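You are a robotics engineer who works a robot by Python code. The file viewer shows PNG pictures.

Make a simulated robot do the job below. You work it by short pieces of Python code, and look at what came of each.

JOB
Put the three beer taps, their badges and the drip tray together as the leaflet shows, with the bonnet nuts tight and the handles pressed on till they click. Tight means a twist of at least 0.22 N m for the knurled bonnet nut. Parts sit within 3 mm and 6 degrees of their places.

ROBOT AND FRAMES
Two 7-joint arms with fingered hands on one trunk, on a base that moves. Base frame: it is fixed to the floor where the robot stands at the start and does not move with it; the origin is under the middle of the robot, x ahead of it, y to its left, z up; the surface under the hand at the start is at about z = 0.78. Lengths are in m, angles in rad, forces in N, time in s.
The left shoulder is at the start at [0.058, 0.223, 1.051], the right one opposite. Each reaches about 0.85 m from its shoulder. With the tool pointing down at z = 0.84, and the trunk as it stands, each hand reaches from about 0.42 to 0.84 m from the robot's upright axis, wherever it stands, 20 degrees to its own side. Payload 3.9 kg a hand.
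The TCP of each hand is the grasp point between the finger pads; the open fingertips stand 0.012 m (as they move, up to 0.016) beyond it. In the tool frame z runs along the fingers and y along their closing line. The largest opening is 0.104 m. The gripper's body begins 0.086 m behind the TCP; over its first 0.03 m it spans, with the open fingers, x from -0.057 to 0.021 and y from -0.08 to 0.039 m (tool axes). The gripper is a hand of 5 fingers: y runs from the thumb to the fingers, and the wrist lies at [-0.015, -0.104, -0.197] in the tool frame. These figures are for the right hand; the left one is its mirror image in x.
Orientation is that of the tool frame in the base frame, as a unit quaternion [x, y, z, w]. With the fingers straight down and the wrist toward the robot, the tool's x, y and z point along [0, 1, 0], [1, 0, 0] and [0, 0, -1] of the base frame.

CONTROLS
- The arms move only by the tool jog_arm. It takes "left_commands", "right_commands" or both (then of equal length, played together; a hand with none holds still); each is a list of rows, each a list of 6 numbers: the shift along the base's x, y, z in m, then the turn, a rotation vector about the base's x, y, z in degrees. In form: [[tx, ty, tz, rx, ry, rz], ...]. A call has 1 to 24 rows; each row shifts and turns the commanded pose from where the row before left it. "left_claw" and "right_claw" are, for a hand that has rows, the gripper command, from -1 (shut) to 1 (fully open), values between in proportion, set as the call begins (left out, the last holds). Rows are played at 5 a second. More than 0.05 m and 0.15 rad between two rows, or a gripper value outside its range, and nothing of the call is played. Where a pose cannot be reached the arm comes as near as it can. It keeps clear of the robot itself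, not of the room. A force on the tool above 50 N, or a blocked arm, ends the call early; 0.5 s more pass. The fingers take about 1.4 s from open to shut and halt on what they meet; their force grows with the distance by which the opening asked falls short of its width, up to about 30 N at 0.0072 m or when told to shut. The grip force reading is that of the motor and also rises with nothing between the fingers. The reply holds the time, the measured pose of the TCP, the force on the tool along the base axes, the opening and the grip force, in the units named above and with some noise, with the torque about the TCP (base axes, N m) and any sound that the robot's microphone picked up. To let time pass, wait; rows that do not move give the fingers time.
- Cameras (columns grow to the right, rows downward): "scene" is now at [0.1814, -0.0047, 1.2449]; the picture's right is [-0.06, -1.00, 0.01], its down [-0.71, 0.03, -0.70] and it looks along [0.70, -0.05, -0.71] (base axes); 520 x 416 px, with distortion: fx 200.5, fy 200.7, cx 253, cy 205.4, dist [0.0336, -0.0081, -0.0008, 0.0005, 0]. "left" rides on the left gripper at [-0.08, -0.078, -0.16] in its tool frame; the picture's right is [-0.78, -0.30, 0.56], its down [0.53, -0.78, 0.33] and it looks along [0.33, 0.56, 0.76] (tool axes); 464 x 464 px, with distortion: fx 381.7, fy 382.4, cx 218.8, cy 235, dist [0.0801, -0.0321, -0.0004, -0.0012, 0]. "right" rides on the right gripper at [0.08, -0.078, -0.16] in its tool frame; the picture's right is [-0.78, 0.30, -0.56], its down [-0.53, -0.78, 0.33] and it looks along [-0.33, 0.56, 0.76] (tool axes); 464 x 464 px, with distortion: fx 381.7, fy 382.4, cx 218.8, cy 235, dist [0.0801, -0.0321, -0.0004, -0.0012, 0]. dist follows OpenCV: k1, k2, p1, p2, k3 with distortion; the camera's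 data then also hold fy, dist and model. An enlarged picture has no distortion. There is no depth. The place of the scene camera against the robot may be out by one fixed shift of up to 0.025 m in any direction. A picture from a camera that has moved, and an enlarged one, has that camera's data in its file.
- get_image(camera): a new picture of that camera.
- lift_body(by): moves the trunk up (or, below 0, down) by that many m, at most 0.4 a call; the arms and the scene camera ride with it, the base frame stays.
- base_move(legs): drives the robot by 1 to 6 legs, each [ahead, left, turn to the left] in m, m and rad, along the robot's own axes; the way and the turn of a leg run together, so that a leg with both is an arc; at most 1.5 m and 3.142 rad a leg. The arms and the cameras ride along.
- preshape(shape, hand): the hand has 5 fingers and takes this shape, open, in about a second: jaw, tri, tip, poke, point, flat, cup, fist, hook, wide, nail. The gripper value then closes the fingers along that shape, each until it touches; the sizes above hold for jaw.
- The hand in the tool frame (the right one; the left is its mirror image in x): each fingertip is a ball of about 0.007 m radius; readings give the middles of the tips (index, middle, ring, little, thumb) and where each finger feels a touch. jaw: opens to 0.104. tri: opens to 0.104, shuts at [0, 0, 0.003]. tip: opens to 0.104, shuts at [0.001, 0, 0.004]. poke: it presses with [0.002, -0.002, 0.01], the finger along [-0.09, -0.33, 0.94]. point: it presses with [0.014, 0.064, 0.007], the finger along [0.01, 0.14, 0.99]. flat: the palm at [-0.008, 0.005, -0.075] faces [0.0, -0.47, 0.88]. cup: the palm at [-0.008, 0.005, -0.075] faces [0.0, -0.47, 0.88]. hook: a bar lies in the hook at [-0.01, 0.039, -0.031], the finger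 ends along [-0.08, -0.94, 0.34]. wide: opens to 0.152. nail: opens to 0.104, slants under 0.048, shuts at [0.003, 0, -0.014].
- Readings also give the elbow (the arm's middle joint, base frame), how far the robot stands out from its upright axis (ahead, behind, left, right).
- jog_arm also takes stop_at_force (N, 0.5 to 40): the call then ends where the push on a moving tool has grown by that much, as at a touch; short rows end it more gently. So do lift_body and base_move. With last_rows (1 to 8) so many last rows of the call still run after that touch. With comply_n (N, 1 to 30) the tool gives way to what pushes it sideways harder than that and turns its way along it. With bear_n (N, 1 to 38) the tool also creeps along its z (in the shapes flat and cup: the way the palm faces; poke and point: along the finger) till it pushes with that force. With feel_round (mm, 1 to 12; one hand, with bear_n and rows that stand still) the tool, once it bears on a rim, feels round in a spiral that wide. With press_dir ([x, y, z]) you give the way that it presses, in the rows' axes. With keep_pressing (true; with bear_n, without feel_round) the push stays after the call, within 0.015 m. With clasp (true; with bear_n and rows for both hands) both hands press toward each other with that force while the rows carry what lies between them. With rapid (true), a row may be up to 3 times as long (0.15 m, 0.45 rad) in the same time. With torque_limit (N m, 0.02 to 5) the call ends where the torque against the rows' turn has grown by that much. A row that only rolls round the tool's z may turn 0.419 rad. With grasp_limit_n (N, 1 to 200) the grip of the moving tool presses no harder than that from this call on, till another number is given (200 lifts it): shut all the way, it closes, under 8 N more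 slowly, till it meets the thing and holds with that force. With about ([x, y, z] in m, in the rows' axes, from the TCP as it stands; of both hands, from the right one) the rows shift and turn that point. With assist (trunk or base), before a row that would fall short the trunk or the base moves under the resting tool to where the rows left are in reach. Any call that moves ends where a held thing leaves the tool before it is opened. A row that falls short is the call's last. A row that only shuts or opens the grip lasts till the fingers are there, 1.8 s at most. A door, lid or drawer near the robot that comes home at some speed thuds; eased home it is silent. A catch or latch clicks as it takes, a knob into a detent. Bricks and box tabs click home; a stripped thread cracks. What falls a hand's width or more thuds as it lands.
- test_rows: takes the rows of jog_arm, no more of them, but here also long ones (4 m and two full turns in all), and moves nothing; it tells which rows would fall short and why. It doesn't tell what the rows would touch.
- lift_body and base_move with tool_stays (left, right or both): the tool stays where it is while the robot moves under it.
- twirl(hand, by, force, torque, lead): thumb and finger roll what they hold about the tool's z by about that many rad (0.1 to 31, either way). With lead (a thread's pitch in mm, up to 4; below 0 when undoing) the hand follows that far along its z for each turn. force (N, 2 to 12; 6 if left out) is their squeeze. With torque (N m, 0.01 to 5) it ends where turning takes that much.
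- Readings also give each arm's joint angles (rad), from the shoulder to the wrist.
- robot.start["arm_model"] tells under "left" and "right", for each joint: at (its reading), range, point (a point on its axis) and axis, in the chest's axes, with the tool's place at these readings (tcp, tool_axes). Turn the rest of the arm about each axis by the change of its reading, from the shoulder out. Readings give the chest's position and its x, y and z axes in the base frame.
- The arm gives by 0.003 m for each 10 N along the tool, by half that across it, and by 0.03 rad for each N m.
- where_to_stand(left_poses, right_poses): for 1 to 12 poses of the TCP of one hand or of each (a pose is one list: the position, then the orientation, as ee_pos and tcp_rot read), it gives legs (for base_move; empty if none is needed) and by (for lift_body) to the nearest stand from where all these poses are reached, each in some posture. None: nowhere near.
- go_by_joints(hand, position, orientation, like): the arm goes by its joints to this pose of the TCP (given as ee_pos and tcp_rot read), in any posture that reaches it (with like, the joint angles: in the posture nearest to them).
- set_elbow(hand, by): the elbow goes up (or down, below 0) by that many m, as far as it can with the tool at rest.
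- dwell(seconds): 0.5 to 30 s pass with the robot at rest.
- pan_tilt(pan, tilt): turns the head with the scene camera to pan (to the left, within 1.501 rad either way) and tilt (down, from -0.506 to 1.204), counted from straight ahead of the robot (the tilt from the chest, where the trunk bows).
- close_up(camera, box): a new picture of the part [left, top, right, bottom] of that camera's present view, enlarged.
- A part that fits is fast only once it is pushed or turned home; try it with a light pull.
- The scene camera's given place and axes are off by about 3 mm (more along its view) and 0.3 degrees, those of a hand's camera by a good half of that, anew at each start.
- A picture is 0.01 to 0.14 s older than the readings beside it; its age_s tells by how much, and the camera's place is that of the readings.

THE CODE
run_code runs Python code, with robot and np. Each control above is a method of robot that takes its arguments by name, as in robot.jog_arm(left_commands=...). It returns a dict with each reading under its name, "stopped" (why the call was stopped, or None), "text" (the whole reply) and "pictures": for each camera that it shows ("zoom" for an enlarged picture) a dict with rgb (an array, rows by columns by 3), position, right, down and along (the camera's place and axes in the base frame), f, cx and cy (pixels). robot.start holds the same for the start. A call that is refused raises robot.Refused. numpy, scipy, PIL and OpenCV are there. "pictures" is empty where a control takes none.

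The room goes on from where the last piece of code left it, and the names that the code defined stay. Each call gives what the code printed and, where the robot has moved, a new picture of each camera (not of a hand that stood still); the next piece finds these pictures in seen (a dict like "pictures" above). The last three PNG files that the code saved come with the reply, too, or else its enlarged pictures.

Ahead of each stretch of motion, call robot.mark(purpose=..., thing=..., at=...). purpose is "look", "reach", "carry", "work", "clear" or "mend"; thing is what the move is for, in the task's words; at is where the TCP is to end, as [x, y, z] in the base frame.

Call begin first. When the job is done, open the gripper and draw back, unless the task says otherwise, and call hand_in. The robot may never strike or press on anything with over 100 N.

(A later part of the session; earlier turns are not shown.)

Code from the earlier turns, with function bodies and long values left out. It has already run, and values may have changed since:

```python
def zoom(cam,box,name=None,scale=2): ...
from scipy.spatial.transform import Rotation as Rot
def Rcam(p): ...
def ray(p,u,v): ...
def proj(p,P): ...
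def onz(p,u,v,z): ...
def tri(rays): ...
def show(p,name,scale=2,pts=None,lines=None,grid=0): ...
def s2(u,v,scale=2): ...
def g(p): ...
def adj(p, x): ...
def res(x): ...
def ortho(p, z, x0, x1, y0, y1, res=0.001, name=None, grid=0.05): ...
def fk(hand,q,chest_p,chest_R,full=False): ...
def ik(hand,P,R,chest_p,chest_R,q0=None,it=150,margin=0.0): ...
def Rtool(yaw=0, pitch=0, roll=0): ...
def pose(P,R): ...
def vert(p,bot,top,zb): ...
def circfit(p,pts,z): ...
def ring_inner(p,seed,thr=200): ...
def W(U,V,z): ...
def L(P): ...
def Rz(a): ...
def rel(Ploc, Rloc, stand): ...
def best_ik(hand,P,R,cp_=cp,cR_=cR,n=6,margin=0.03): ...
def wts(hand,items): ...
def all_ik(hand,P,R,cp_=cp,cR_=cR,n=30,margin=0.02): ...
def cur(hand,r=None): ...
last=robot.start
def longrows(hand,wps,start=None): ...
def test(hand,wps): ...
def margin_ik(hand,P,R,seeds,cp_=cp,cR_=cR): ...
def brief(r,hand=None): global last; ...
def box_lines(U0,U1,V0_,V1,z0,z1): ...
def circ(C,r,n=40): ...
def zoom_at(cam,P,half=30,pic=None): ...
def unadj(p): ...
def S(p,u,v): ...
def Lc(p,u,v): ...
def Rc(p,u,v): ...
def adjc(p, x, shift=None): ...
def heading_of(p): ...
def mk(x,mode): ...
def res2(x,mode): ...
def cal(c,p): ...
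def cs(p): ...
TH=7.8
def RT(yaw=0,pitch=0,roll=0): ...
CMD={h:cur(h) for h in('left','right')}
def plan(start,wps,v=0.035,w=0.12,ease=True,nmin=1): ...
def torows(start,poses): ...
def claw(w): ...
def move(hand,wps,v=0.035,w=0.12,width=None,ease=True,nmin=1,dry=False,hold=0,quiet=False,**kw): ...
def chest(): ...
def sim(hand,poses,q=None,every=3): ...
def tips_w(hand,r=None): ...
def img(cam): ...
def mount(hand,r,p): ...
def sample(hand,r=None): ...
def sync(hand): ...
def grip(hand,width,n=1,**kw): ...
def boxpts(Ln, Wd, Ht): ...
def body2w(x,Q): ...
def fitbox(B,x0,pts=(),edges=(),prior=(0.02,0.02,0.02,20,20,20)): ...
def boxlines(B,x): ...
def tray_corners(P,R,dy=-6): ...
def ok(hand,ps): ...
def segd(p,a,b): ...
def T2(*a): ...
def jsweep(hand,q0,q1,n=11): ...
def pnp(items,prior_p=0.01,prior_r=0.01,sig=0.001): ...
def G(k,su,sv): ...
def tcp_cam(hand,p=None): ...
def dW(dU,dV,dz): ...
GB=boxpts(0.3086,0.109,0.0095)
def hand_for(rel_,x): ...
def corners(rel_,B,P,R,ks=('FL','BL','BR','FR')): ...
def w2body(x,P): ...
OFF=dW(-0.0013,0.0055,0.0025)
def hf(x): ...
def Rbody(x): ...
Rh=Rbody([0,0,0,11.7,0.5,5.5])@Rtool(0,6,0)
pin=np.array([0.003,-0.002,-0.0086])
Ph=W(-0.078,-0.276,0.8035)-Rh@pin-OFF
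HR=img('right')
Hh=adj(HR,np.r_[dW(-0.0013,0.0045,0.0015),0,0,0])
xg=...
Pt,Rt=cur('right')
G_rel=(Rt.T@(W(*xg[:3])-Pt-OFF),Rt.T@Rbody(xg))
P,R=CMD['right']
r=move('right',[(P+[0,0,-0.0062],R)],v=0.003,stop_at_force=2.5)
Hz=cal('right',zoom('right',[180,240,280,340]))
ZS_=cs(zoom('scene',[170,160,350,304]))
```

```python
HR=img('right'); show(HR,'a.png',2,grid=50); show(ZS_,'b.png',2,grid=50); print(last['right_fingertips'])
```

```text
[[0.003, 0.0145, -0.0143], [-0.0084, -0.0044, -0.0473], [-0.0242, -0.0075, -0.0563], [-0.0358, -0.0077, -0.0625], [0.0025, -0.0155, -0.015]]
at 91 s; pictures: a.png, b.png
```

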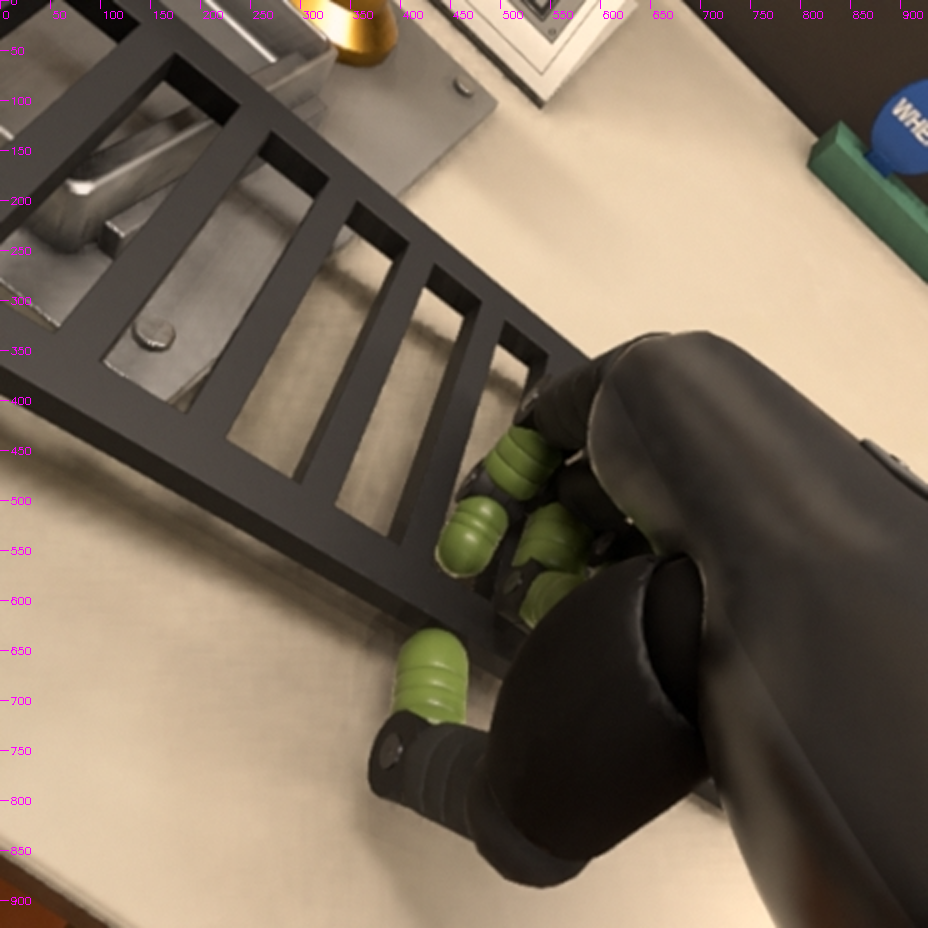

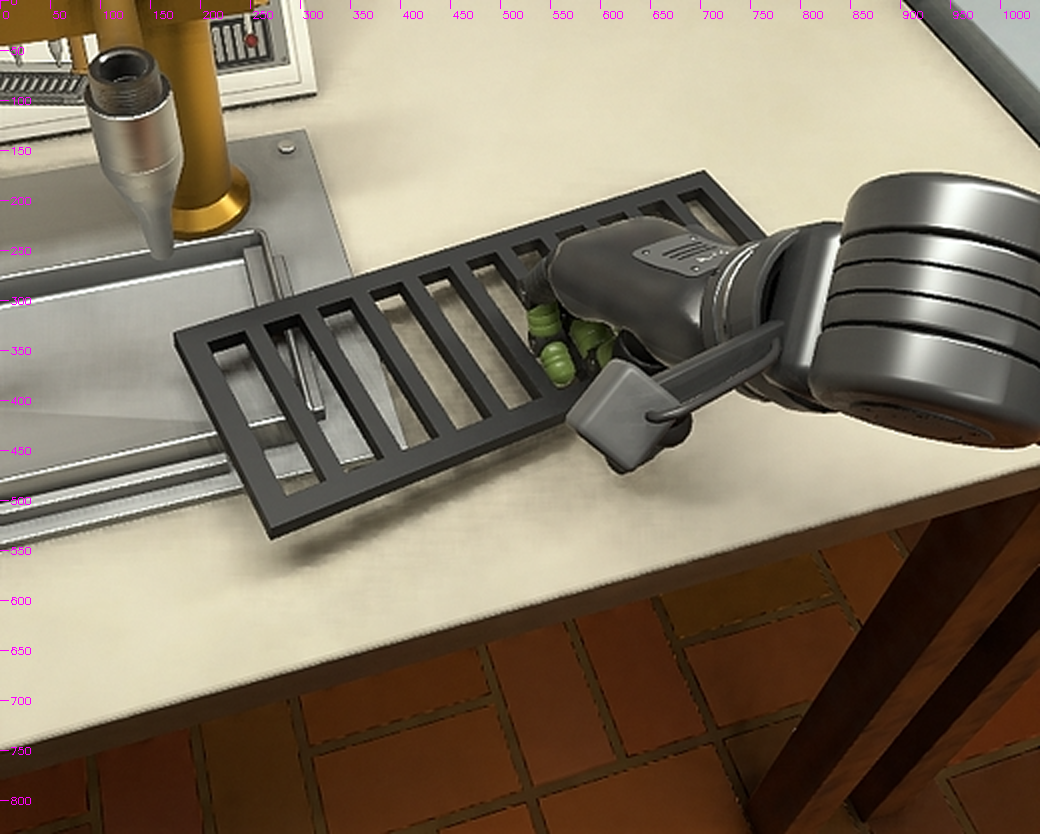

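```python
Hh=adj(HR,np.r_[dW(-0.0013,0.0045,0.0015),0,0,0])
xg=fitbox(GB,xg,pts=[(ZS_,'FL',(270,523)),(ZS_,'FLb',(272,540)),(ZS_,'BL',(173,332)),(ZS_,'BR',(703,169)),(ZS_,'n-5a',(284,495)),(ZS_,'f-5a',(207,340)),(ZS_,'n-1a',(507,409)),
(Hh,'n-1a',(333,504)),(Hh,'n-1b',(400,545)),(Hh,'n-2a',(225,438)),(Hh,'n-2b',(301,484)),(Hh,'n-3a',(100,360)),(Hh,'n-3b',(188,415)),(Hh,'f-4a',(176,53)),(Hh,'f-3a',(272,131)),(Hh,'f-2a',(356,201)),(Hh,'f-1a',(432,263)),(Hh,'f0a',(503,319))],prior=(0.05,0.05,0.03,30,30,30))
for k in ['FLb','FRb','BLb','BRb']: print(k,L(body2w(xg,GB[k])))
Pt,Rt=tcp_cam('right'); G_rel=(Rt.T@(W(*xg[:3])-Pt-dW(-0.0013,0.0045,0.0015)),Rt.T@Rbody(xg)); print(G_rel)
for t in np.array(last['right_fingertips'])[[0,4]]: print(G_rel[1].T@(t-G_rel[0]))
```

```text
fit [-0.085  -0.2779  0.8066 12.4948 -1.8047  5.8091] rms 1.08
FLb [-0.1186 -0.1271  0.8127]
FRb [-0.0512 -0.4267  0.7815]
BLb [-0.0123 -0.1036  0.8162]
BRb [ 0.0551 -0.4031  0.785 ]
(array([ 0.0025, -0.0079, -0.0192]), array([[ 0.014 ,  0.9998, -0.0129],
       [ 0.9979, -0.0131,  0.0641],
       [ 0.0639, -0.0138, -0.9979]]))
[ 0.0226  0.0002 -0.0035]
[-0.0073  0.0001 -0.0047]
at 91 s; pictures: none, as the robot has not moved
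```

```python
P,R=CMD['right']
R2=R@Rot.from_euler('x',2,degrees=True).as_matrix()
r=move('right',[(P+R[:,0]*0.0005+[0,0,-0.0028],R2)],v=0.003,ease=False,stop_at_force=2.5)
r=grip('right',0.0,n=6,grasp_limit_n=18); print(r['right_fingertips'][0],r['right_fingertips'][4])
Hz=cal('right',zoom('right',[180,240,280,340])); show(Hz,'c.png',2)
robot.mark(purpose='carry',thing='drip tray grate',at=list(W(-0.05,0,0.805)))
G_rel=(np.array([0.0025,-0.0075,-0.0222]),Rtool(0,13,0).T)
r=move('right',[hf((-0.085,-0.272,0.836,10,0,0))],v=0.006,w=0.05); print(r['right_fingertips'][0],r['right_fingertips'][4])
ZS_=cs(zoom('scene',[170,160,350,304])); HR=img('right'); show(ZS_,'a.png',2,grid=50); show(HR,'b.png',2,grid=50)
```

```text
t=91.4 stop=None
 right UVz=[-0.0736 -0.2816  0.7847] zaxis=[ 0.039  0.1   -0.994] yaw=11.5 F=[-1.1  0.1 -0.2] T=[-0.03  0.01  0.01] w=0.0166 gf=0.1 q=[ 1.1   1.07 -1.07  2.19  0.8  -1.15  0.94]
  | right_touch: [-, -, -, -, [0.0015, -0.0085, -0.0154]]
  | right joints allow a turn about the tool's z of: [2.094, -3.665]
  meas-cmd [0.     0.001  0.0013] 0.37
t=93.2 stop=None
 right UVz=[-0.0735 -0.2816  0.7846] zaxis=[ 0.039  0.1   -0.994] yaw=11.3 F=[ 0.9 -1.2  0.3] T=[-0.02 -0.02 -0.03] w=0.0041 gf=17.9 q=[ 1.1   1.07 -1.07  2.19  0.8  -1.15  0.94]
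  | left_mean force: [0.27, 0.07, -0.07]
  | right_mean force: [0.1, -0.21, 0.22]
  | right_touch: [[0.0037, 0.0046, -0.014], -, -, -, [0.0017, -0.0083, -0.0158]]
  | right joints allow a turn about the tool's z of: [2.094, -3.665]
[0.0043, 0.0068, -0.0126] [0.0025, -0.0127, -0.0158]
t=95.0 stop=None
 right UVz=[-0.0719 -0.2759  0.8134] zaxis=[ 0.216  0.038 -0.976] yaw=10.2 F=[ 0.3 -0.  -2.2] T=[-0.01  0.02  0.  ] w=0.0031 gf=17.8 q=[ 1.09  1.07 -1.05  2.32  0.56 -1.23  1.04]
  | right_touch: [[0.0027, 0.0051, -0.0127], -, -, -, [0.0025, -0.0073, -0.0152]]
  | right joints allow a turn about the tool's z of: [0.873, -4.014]
  meas-cmd [-0.0007  0.002  -0.0002] 0.4
[0.0025, 0.0072, -0.0121] [0.0022, -0.0112, -0.0176]
at 95 s; pictures: scene, right, c.png, a.png, b.png
```

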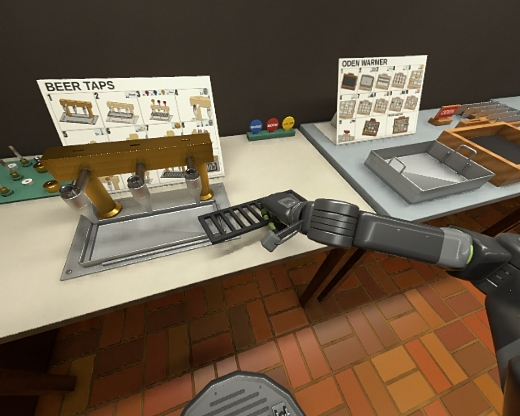

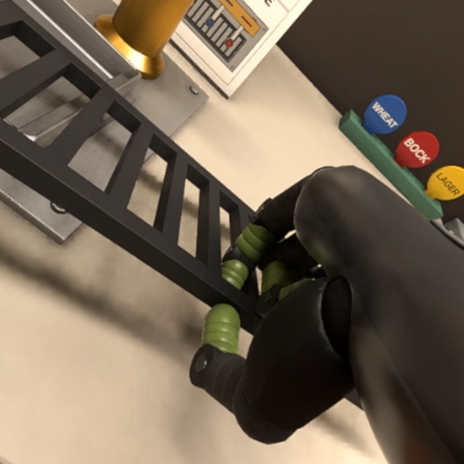

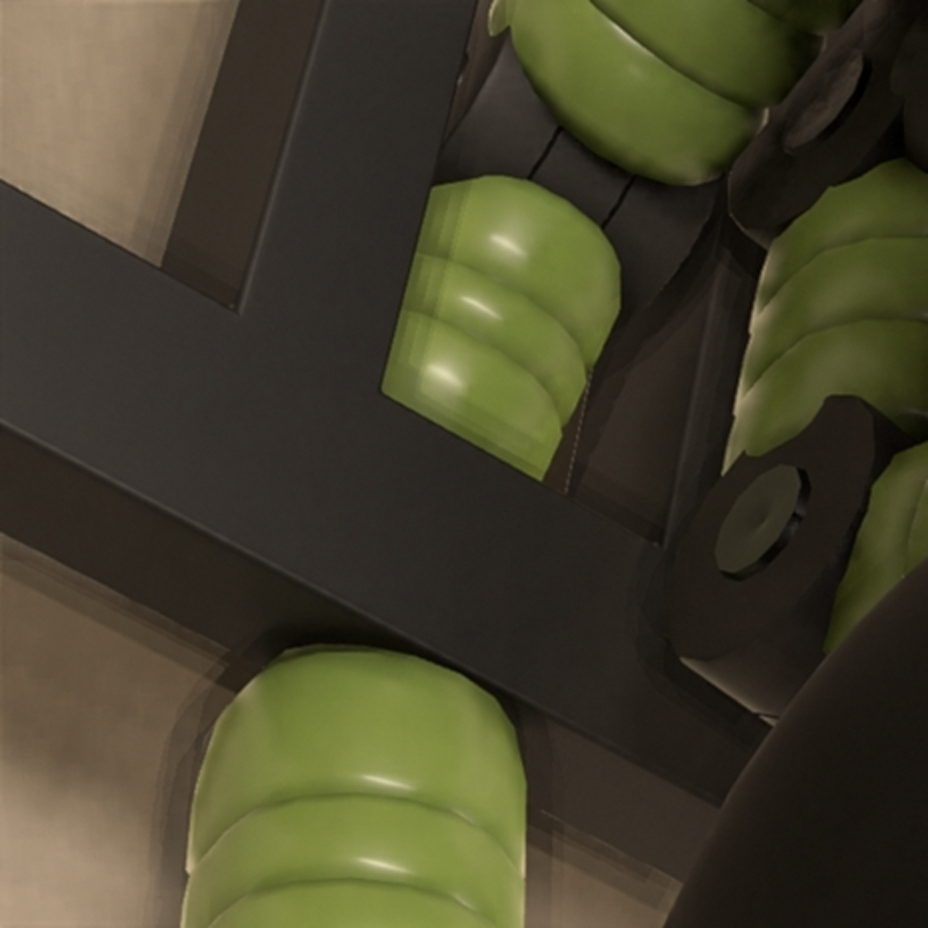

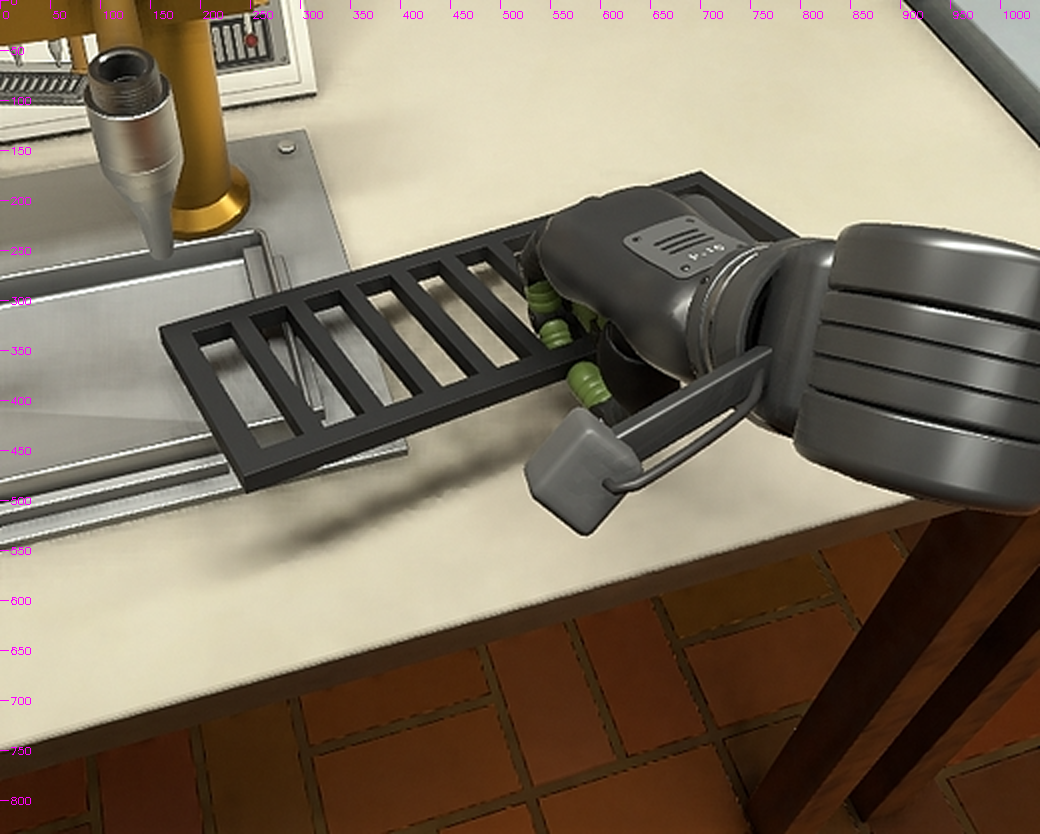

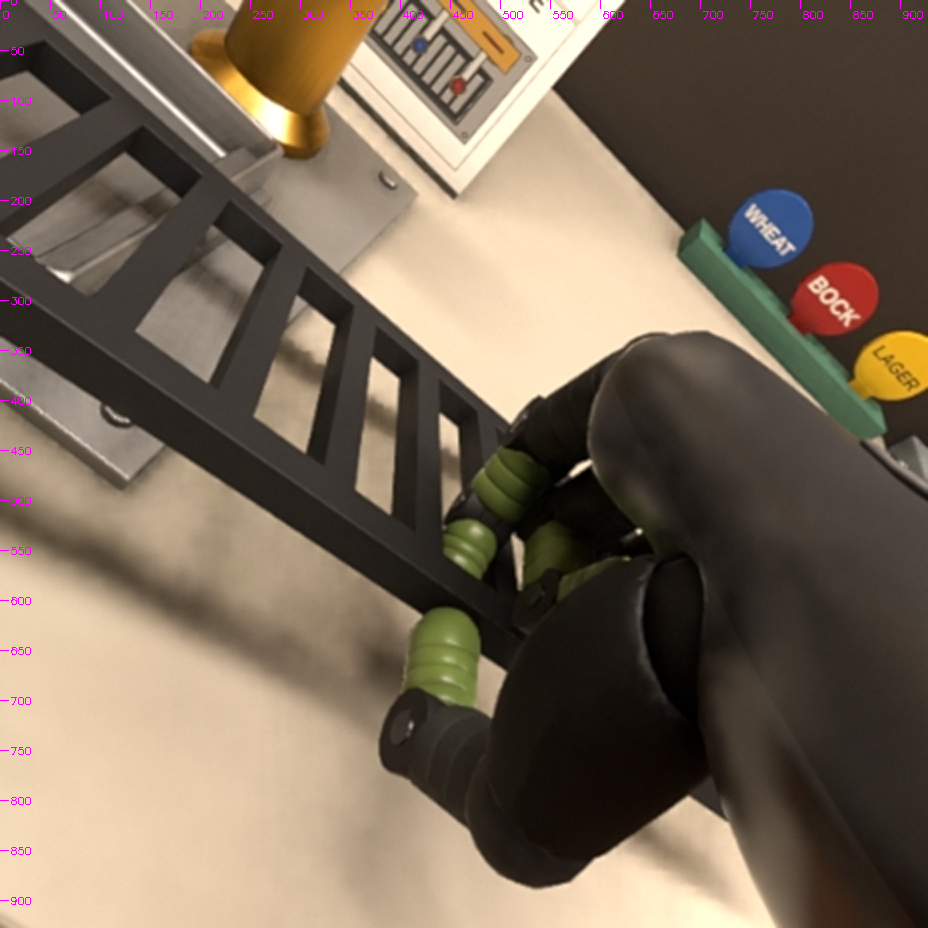

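```python
Hh=adj(HR,np.r_[dW(-0.0013,0.0045,0.0015),0,0,0])
xg=fitbox(GB,[-0.085,-0.272,0.836,10,10,0],pts=[(ZS_,'FL',(245,473)),(ZS_,'FLb',(247,493)),(ZS_,'BL',(158,328)),(ZS_,'BR',(700,171)),(ZS_,'n-5a',(258,447)),(ZS_,'f-5a',(192,333)),
(Hh,'n-1a',(354,491)),(Hh,'n-1b',(416,531)),(Hh,'n-2a',(251,416)),(Hh,'n-2b',(325,467)),(Hh,'n-3a',(134,332)),(Hh,'n-3b',(219,391)),(Hh,'f-4a',(142,125)),(Hh,'f-3a',(228,199)),(Hh,'f-2a',(307,266)),(Hh,'f-1a',(377,325)),(Hh,'f0a',(440,379))],prior=(0.05,0.05,0.03,30,30,30))
for k in ['FLb','FRb','BLb','BRb']: print(k,L(body2w(xg,GB[k])))
Pt,Rt=tcp_cam('right'); G2=(Rt.T@(W(*xg[:3])-Pt-dW(-0.0013,0.0045,0.0015)),Rt.T@Rbody(xg)); print(G2)
for t in np.array(last['right_fingertips'])[[0,4]]: print(G2[1].T@(t-G2[0]))
for t in [[0.0027, 0.0051, -0.0127],[0.0025, -0.0073, -0.0152]]: print('touch',G2[1].T@(np.array(t)-G2[0]))
show(cal('right',zoom('right',[180,240,280,340])),'a.png',2);show(cs(zoom_at('scene',W(-0.075,-0.275,0.83),20)),'b.png',2)
```

```text
fit [-0.0796 -0.2727  0.8351 12.3355 13.3783  5.2811] rms 0.88
FLb [-0.1116 -0.1215  0.8397]
FRb [-0.0523 -0.4231  0.812 ]
BLb [-0.008  -0.0989  0.8145]
BRb [ 0.0513 -0.4005  0.7868]
(array([ 0.0005, -0.0023, -0.0213]), array([[ 0.0364,  0.9957, -0.085 ],
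       [ 0.8977,  0.0048,  0.4406],
       [ 0.4391, -0.0923, -0.8937]]))
[ 0.0126  0.0012 -0.0042]
[-0.0063  0.0013 -0.0074]
touch [ 0.0105  0.0014 -0.0046]
touch [-0.0017  0.0014 -0.0079]
at 95 s; pictures: a.png, b.png
```

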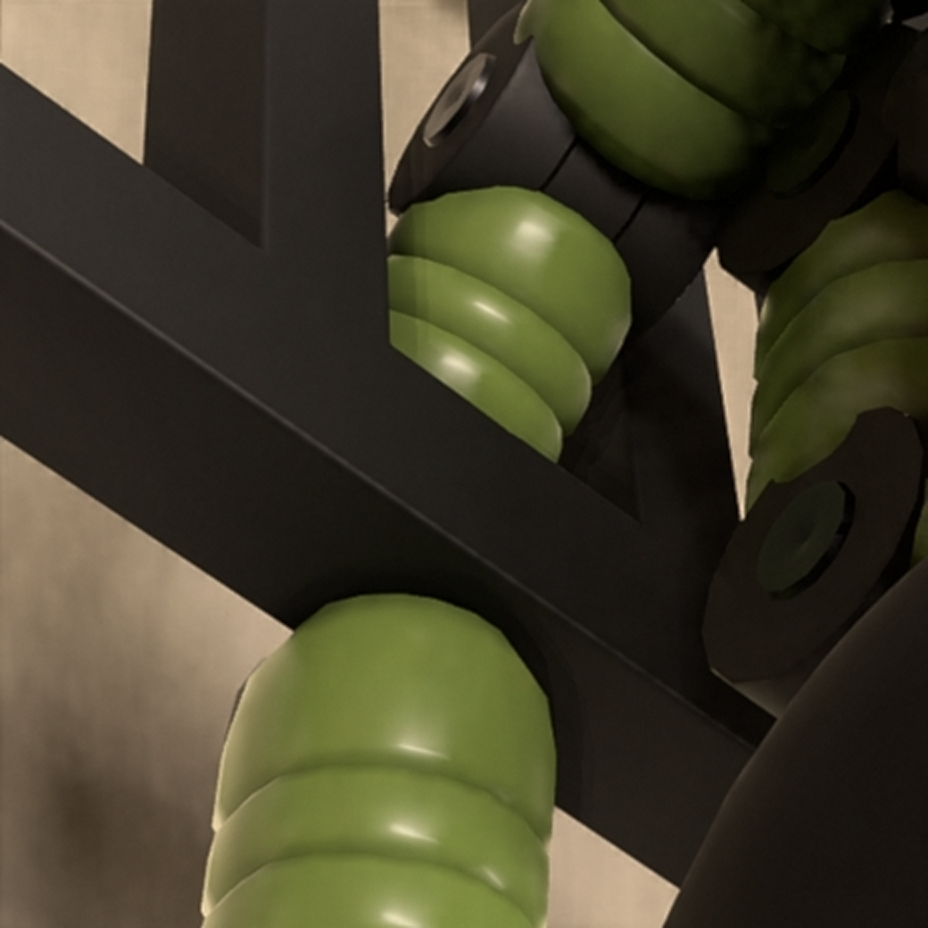

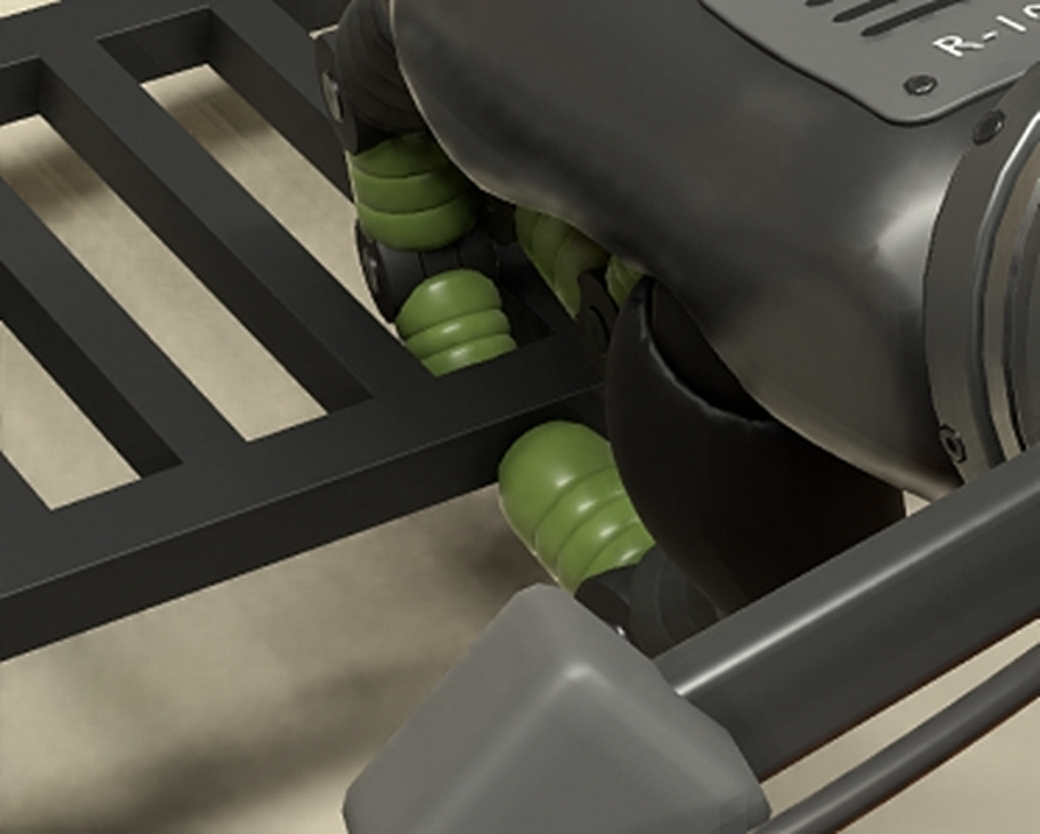

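```python
G_rel=G2; OFF=dW(-0.0013,0.0045,0.002)
r=move('right',[hf((-0.08,-0.268,0.837,11,-1,0))],v=0.006,w=0.045,hold=2,grasp_limit_n=10,width=0.0); print(r['right_fingertips'][0],r['right_fingertips'][4])
ZS_=cs(zoom('scene',[170,160,350,304])); HR=img('right'); show(ZS_,'a.png',2,grid=50); show(HR,'b.png',2,grid=50)
show(cs(zoom_at('scene',W(-0.075,-0.27,0.83),20)),'c.png',2)
```

```text
t=97.1 stop=None
 right UVz=[-0.0685 -0.2724  0.8168] zaxis=[ 0.465 -0.008 -0.886] yaw=11.3 F=[-0.1  0.3 -1.1] T=[-0.02  0.07  0.04] w=0.0036 gf=9.7 q=[ 0.95  1.06 -1.09  2.4   0.11 -1.21  1.17]
  | left_mean force: [0.21, -0.2, -0.38]
  | right_mean force: [-0.12, -0.2, -1.96]
  | right_touch: [[0.0029, 0.0038, -0.0136], -, -, -, [0.0034, -0.0086, -0.014]]
  | right joints allow a turn about the tool's z of: [0.873, -4.887]
  meas-cmd [-0.0017  0.0003 -0.0004] 0.23
[0.0025, 0.0072, -0.0121] [0.0019, -0.0135, -0.0156]
at 97 s; pictures: scene, right, a.png, b.png, c.png
```

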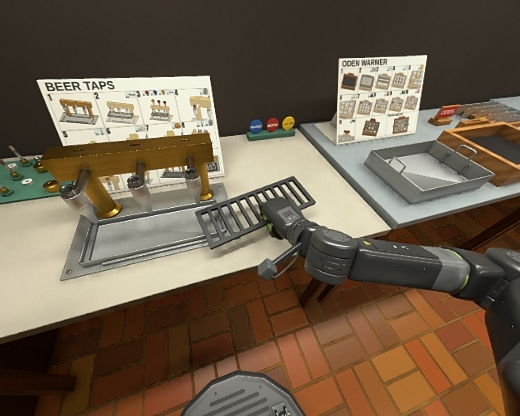

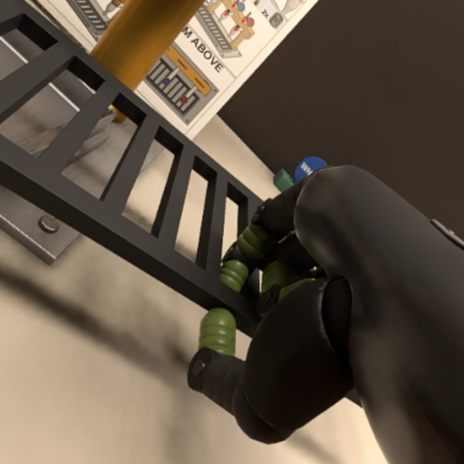

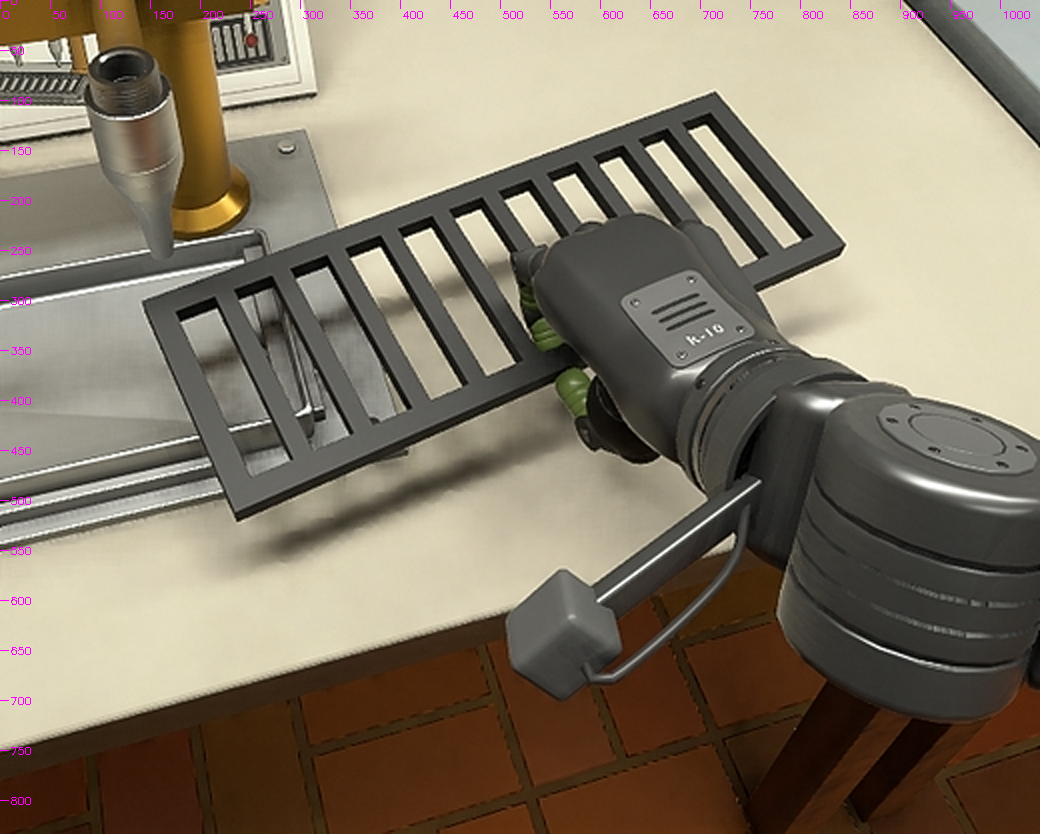

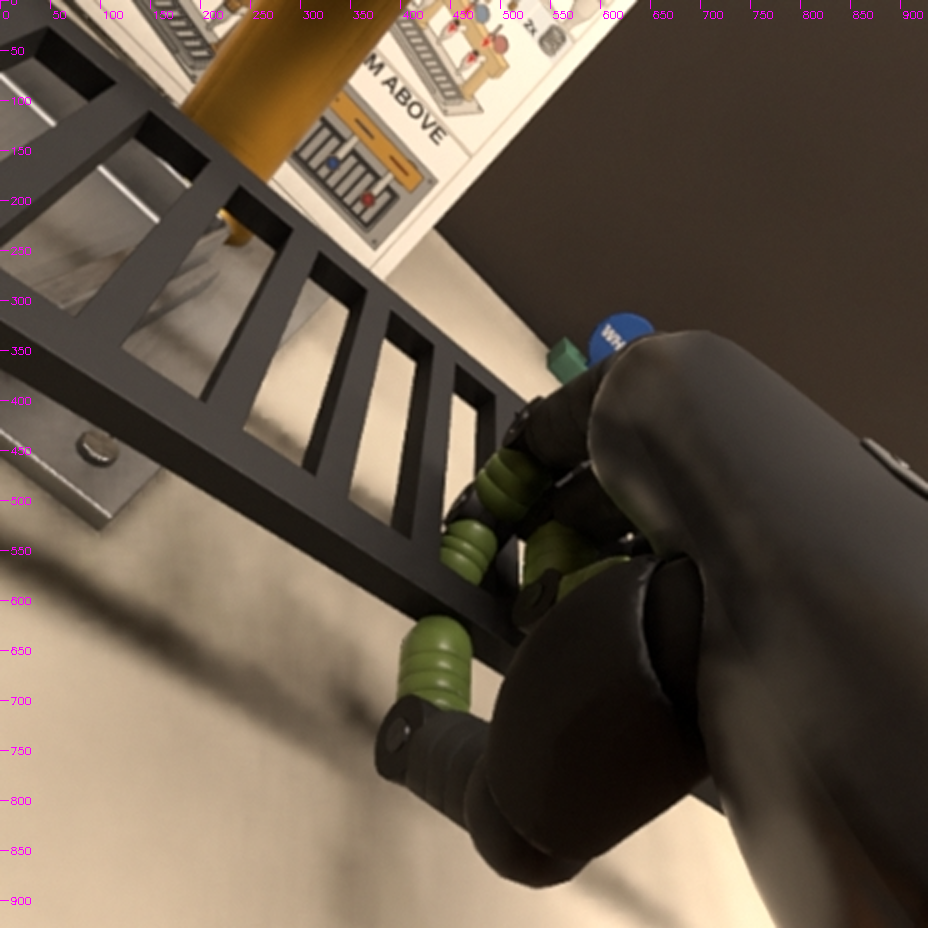

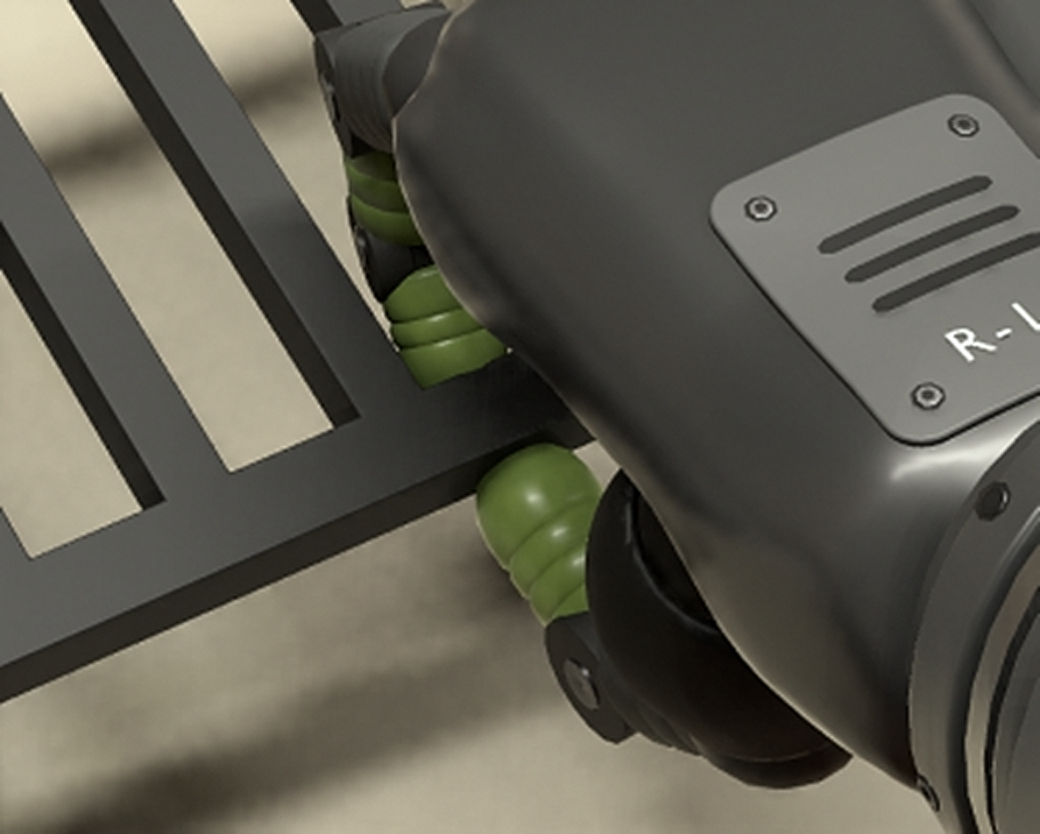

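```python
Hh=adj(HR,np.r_[dW(-0.0013,0.0045,0.0015),0,0,0])
xg=fitbox(GB,[-0.08,-0.27,0.836,10,0,0],pts=[(ZS_,'FL',(234,509)),(ZS_,'FLb',(237,521)),(ZS_,'BL',(141,301)),(ZS_,'BR',(714,92)),(ZS_,'FR',(846,242)),(ZS_,'n-5a',(248,476)),(ZS_,'f-5a',(177,308)),
(Hh,'n-1a',(347,498)),(Hh,'n-1b',(411,541)),(Hh,'n-2a',(242,428)),(Hh,'n-2b',(315,477)),(Hh,'n-3a',(120,346)),(Hh,'n-3b',(207,405)),(Hh,'f-4a',(150,111)),(Hh,'f-3a',(239,184)),(Hh,'f-2a',(318,249)),(Hh,'f-1a',(390,308)),(Hh,'f0a',(455,361))],prior=(0.05,0.05,0.03,30,30,30))
for k in ['FLb','FRb','BLb','BRb']: print(k,L(body2w(xg,GB[k])))
Pt,Rt=CMD['right']; G_rel=(Rt.T@(W(*xg[:3])-Pt-OFF),Rt.T@Rbody(xg)); print(G_rel)
print('edge',L(onz(ZS_,*s2(0,748),0.7845)),L(onz(ZS_,*s2(1038,465),0.7845)),'elbow',L(last['right_elbow']))
wp=[hf(x) for x in [(-0.078,-0.16,0.835,3,-1,0),(-0.060,0.0008,0.832,0,0,0)]]
ps=plan(CMD['right'],wp,0.025,0.06); print(len(ps),ok('right',ps+[hf((-0.055,0,0.8215,0,4,0))])); sim('right',ps+[hf((-0.055,0,0.8215,0,4,0))],every=2)
```

```text
fit [-0.0806 -0.2668  0.8343 11.1203 -7.462  -2.8884] rms 0.84
FLb [-0.108  -0.1156  0.8172]
FRb [-0.0505 -0.4184  0.8326]
BLb [-0.0019 -0.0948  0.8314]
BRb [ 0.0555 -0.3976  0.8468]
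(array([ 0.002 , -0.0038, -0.0192]), array([[ 0.0286,  0.9988, -0.0385],
       [ 0.9416, -0.014 ,  0.3365],
       [ 0.3355, -0.0459, -0.9409]]))
edge [-0.1598 -0.0167  0.7845] [-0.1594 -0.4814  0.7845] elbow [-0.3659 -0.5845  0.9242]
13 True
0 0.0 [ 0.96  1.01 -1.09  2.4   0.11 -1.27  1.16] tcp [-0.067 -0.262  0.817] elb [-0.356 -0.573  0.914] wr [-0.246 -0.292  0.947]
2 0.0001 [ 1.01  0.8  -1.12  2.37  0.11 -1.49  1.16] tcp [-0.068 -0.22   0.817] elb [-0.314 -0.529  0.886] wr [-0.243 -0.242  0.955]
4 0.0 [ 1.05  0.59 -1.15  2.29  0.1  -1.69  1.18] tcp [-0.067 -0.173  0.816] elb [-0.274 -0.472  0.868] wr [-0.235 -0.187  0.964]
6 0.0 [ 1.09  0.42 -1.19  2.19  0.06 -1.78  1.2 ] tcp [-0.063 -0.126  0.816] elb [-0.249 -0.421  0.859] wr [-0.229 -0.137  0.965]
8 0.0 [ 1.12  0.26 -1.23  2.07  0.02 -1.83  1.22] tcp [-0.058 -0.079  0.815] elb [-0.233 -0.371  0.858] wr [-0.224 -0.088  0.965]
10 0.0 [ 1.14  0.11 -1.26  1.92 -0.01 -1.84  1.24] tcp [-0.052 -0.032  0.814] elb [-0.224 -0.323  0.86 ] wr [-0.218 -0.038  0.964]
12 0.0 [ 1.15  0.03 -1.27  1.83 -0.02 -1.84  1.25] tcp [-0.049 -0.007  0.813] elb [-0.222 -0.297  0.863] wr [-0.214 -0.011  0.964]
13 0.0 [ 1.14  0.03 -1.24  1.79  0.04 -1.82  1.23] tcp [-0.045 -0.007  0.802] elb [-0.223 -0.296  0.861] wr [-0.199 -0.012  0.964]
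at 97 s; pictures: scene
```

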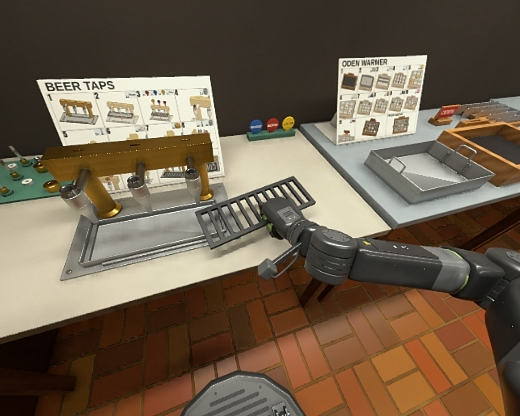

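```python
for x_ in [(-0.078,-0.16,0.835,3,-1,0),(-0.078,-0.09,0.835,1,-1,0),(-0.055,0,0.8215,0,4,0)]:
    print(x_); seen_=set()
    for qq in sorted(all_ik('right',*hf(x_),*chest(),n=50,margin=0.0),key=lambda q:q[0]):
        if qq[5]<0 and qq[2]<0 and round(qq[0],1) not in seen_: seen_.add(round(qq[0],1)); print('  ',np.round(qq,2),np.round(L(fk('right',qq,*chest(),True)[2][3]),3))
```

```text
(-0.078, -0.16, 0.835, 3, -1, 0)
   [ 0.29 -0.4  -0.29  2.28 -0.48 -1.42 -0.1 ] [-0.444 -0.172  0.747]
   [ 0.35 -0.22 -0.37  2.28 -0.42 -1.51  0.09] [-0.422 -0.228  0.732]
   [ 0.46  0.01 -0.5   2.28 -0.32 -1.61  0.34] [-0.388 -0.299  0.732]
   [ 0.57  0.18 -0.63  2.28 -0.22 -1.67  0.55] [-0.357 -0.354  0.749]
   [ 0.7   0.33 -0.77  2.28 -0.12 -1.71  0.76] [-0.328 -0.399  0.777]
   [ 0.75  0.38 -0.83  2.28 -0.08 -1.71  0.83] [-0.317 -0.414  0.79 ]
   [ 0.9   0.49 -0.98  2.28  0.01 -1.72  1.01] [-0.292 -0.443  0.826]
   [ 1.12  0.58 -1.22  2.28  0.13 -1.7   1.24] [-0.263 -0.47   0.881]
   [ 1.19  0.6  -1.29  2.28  0.16 -1.69  1.31] [-0.256 -0.475  0.898]
   [ 1.31  0.62 -1.41  2.28  0.22 -1.67  1.41] [-0.245 -0.481  0.926]
   [ 1.42  0.63 -1.53  2.28  0.26 -1.65  1.51] [-0.236 -0.483  0.953]
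   [ 2.09  0.44 -2.23  2.28  0.48 -1.41  2.11] [-0.207 -0.432  1.132]
(-0.078, -0.09, 0.835, 1, -1, 0)
   [ 0.31 -0.4  -0.51  2.14 -0.67 -1.44  0.15] [-0.439 -0.168  0.75 ]
   [ 0.35 -0.34 -0.55  2.14 -0.65 -1.48  0.21] [-0.426 -0.186  0.745]
   [ 0.47 -0.17 -0.64  2.14 -0.55 -1.6   0.39] [-0.389 -0.236  0.74 ]
   [ 0.56 -0.07 -0.72  2.14 -0.47 -1.68  0.52] [-0.362 -0.27   0.745]
   [ 0.66  0.04 -0.81  2.14 -0.38 -1.74  0.67] [-0.332 -0.303  0.758]
   [ 0.78  0.14 -0.93  2.14 -0.26 -1.8   0.84] [-0.3   -0.337  0.781]
   [ 0.96  0.25 -1.1   2.14 -0.1  -1.84  1.06] [-0.262 -0.371  0.822]
   [ 1.06  0.3  -1.19  2.14 -0.02 -1.84  1.18] [-0.245 -0.383  0.846]
   [ 1.3   0.36 -1.42  2.14  0.17 -1.82  1.43] [-0.213 -0.402  0.908]
   [ 1.9   0.28 -1.99  2.14  0.55 -1.6   2.02] [-0.179 -0.378  1.083]
   [ 2.07  0.19 -2.15  2.14  0.64 -1.48  2.19] [-0.185 -0.351  1.135]
(-0.055, 0, 0.8215, 0, 4, 0)
   [ 0.54 -0.4  -0.68  1.79 -0.67 -1.57  0.48] [-0.375 -0.166  0.771]
   [ 0.56 -0.39 -0.69  1.79 -0.65 -1.58  0.5 ] [-0.371 -0.17   0.771]
   [ 0.69 -0.25 -0.81  1.79 -0.5  -1.69  0.66] [-0.33  -0.21   0.776]
   [ 0.8  -0.16 -0.91  1.79 -0.36 -1.76  0.8 ] [-0.299 -0.238  0.789]
   [ 0.91 -0.08 -1.02  1.79 -0.23 -1.8   0.94] [-0.271 -0.262  0.808]
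   [ 1.02 -0.02 -1.12  1.79 -0.11 -1.82  1.07] [-0.247 -0.279  0.83 ]
   [ 1.1   0.01 -1.2   1.79 -0.   -1.82  1.18] [-0.23  -0.292  0.851]
   [ 1.17  0.04 -1.27  1.79  0.07 -1.82  1.26] [-0.218 -0.299  0.869]
   [ 1.34  0.08 -1.42  1.79  0.25 -1.79  1.45] [-0.194 -0.311  0.914]
   [ 1.52  0.09 -1.6   1.79  0.42 -1.73  1.63] [-0.177 -0.314  0.967]
   [ 1.88  0.01 -1.94  1.79  0.73 -1.51  1.96] [-0.17  -0.292  1.077]
at 97 s; pictures: none, as the robot has not moved
```

```python
r=robot.set_elbow(hand='right',by=0.06); brief(r,'right'); print(L(r['right_elbow']))
assert not r['stopped']
print(ok('right',ps))
r=move('right',wp,v=0.025,w=0.06); print(r['right_fingertips'][0],r['right_fingertips'][4],L(r['right_elbow'])); sample('right')
ZS_=cs(zoom('scene',[55,180,255,340])); HR=img('right'); HL=cal('left',zoom('left',[304,130,464,290])); show(ZS_,'a.png',2,grid=50); show(HR,'b.png',2,grid=50); show(HL,'c.png',2,grid=50)
```

```text
t=98.4 stop=None
 right UVz=[-0.0687 -0.2726  0.8167] zaxis=[ 0.465 -0.008 -0.886] yaw=11.3 F=[-0.2 -0.5 -1.2] T=[-0.02  0.08  0.  ] w=0.0037 gf=10.1 q=[ 1.39  1.11 -1.59  2.4   0.08 -1.19  1.41]
  | right_touch: [[0.0032, 0.0035, -0.014], -, -, -, [0.0035, -0.0083, -0.0138]]
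[-0.3432 -0.5853  0.9855]
True
t=101.6 stop=None
 right UVz=[-0.0484 -0.0073  0.8139] zaxis=[ 0.335 -0.048 -0.941] yaw=-0.6 F=[ 0.2 -0.8 -1.7] T=[0.   0.08 0.05] w=0.0038 gf=10.6 q=[ 1.4   0.09 -1.53  1.83  0.25 -1.79  1.55]
  | right_touch: [[0.0025, 0.0041, -0.0148], -, -, -, [0.0033, -0.0074, -0.0143]]
  | right joints allow a turn about the tool's z of: [0.349, -4.363]
  meas-cmd [ 0.0003 -0.0007  0.0006] 0.28
[0.0031, 0.0073, -0.0123] [0.0019, -0.0135, -0.0156] [-0.1909 -0.3144  0.9441]
at 102 s; pictures: scene, right, a.png, b.png, c.png
```

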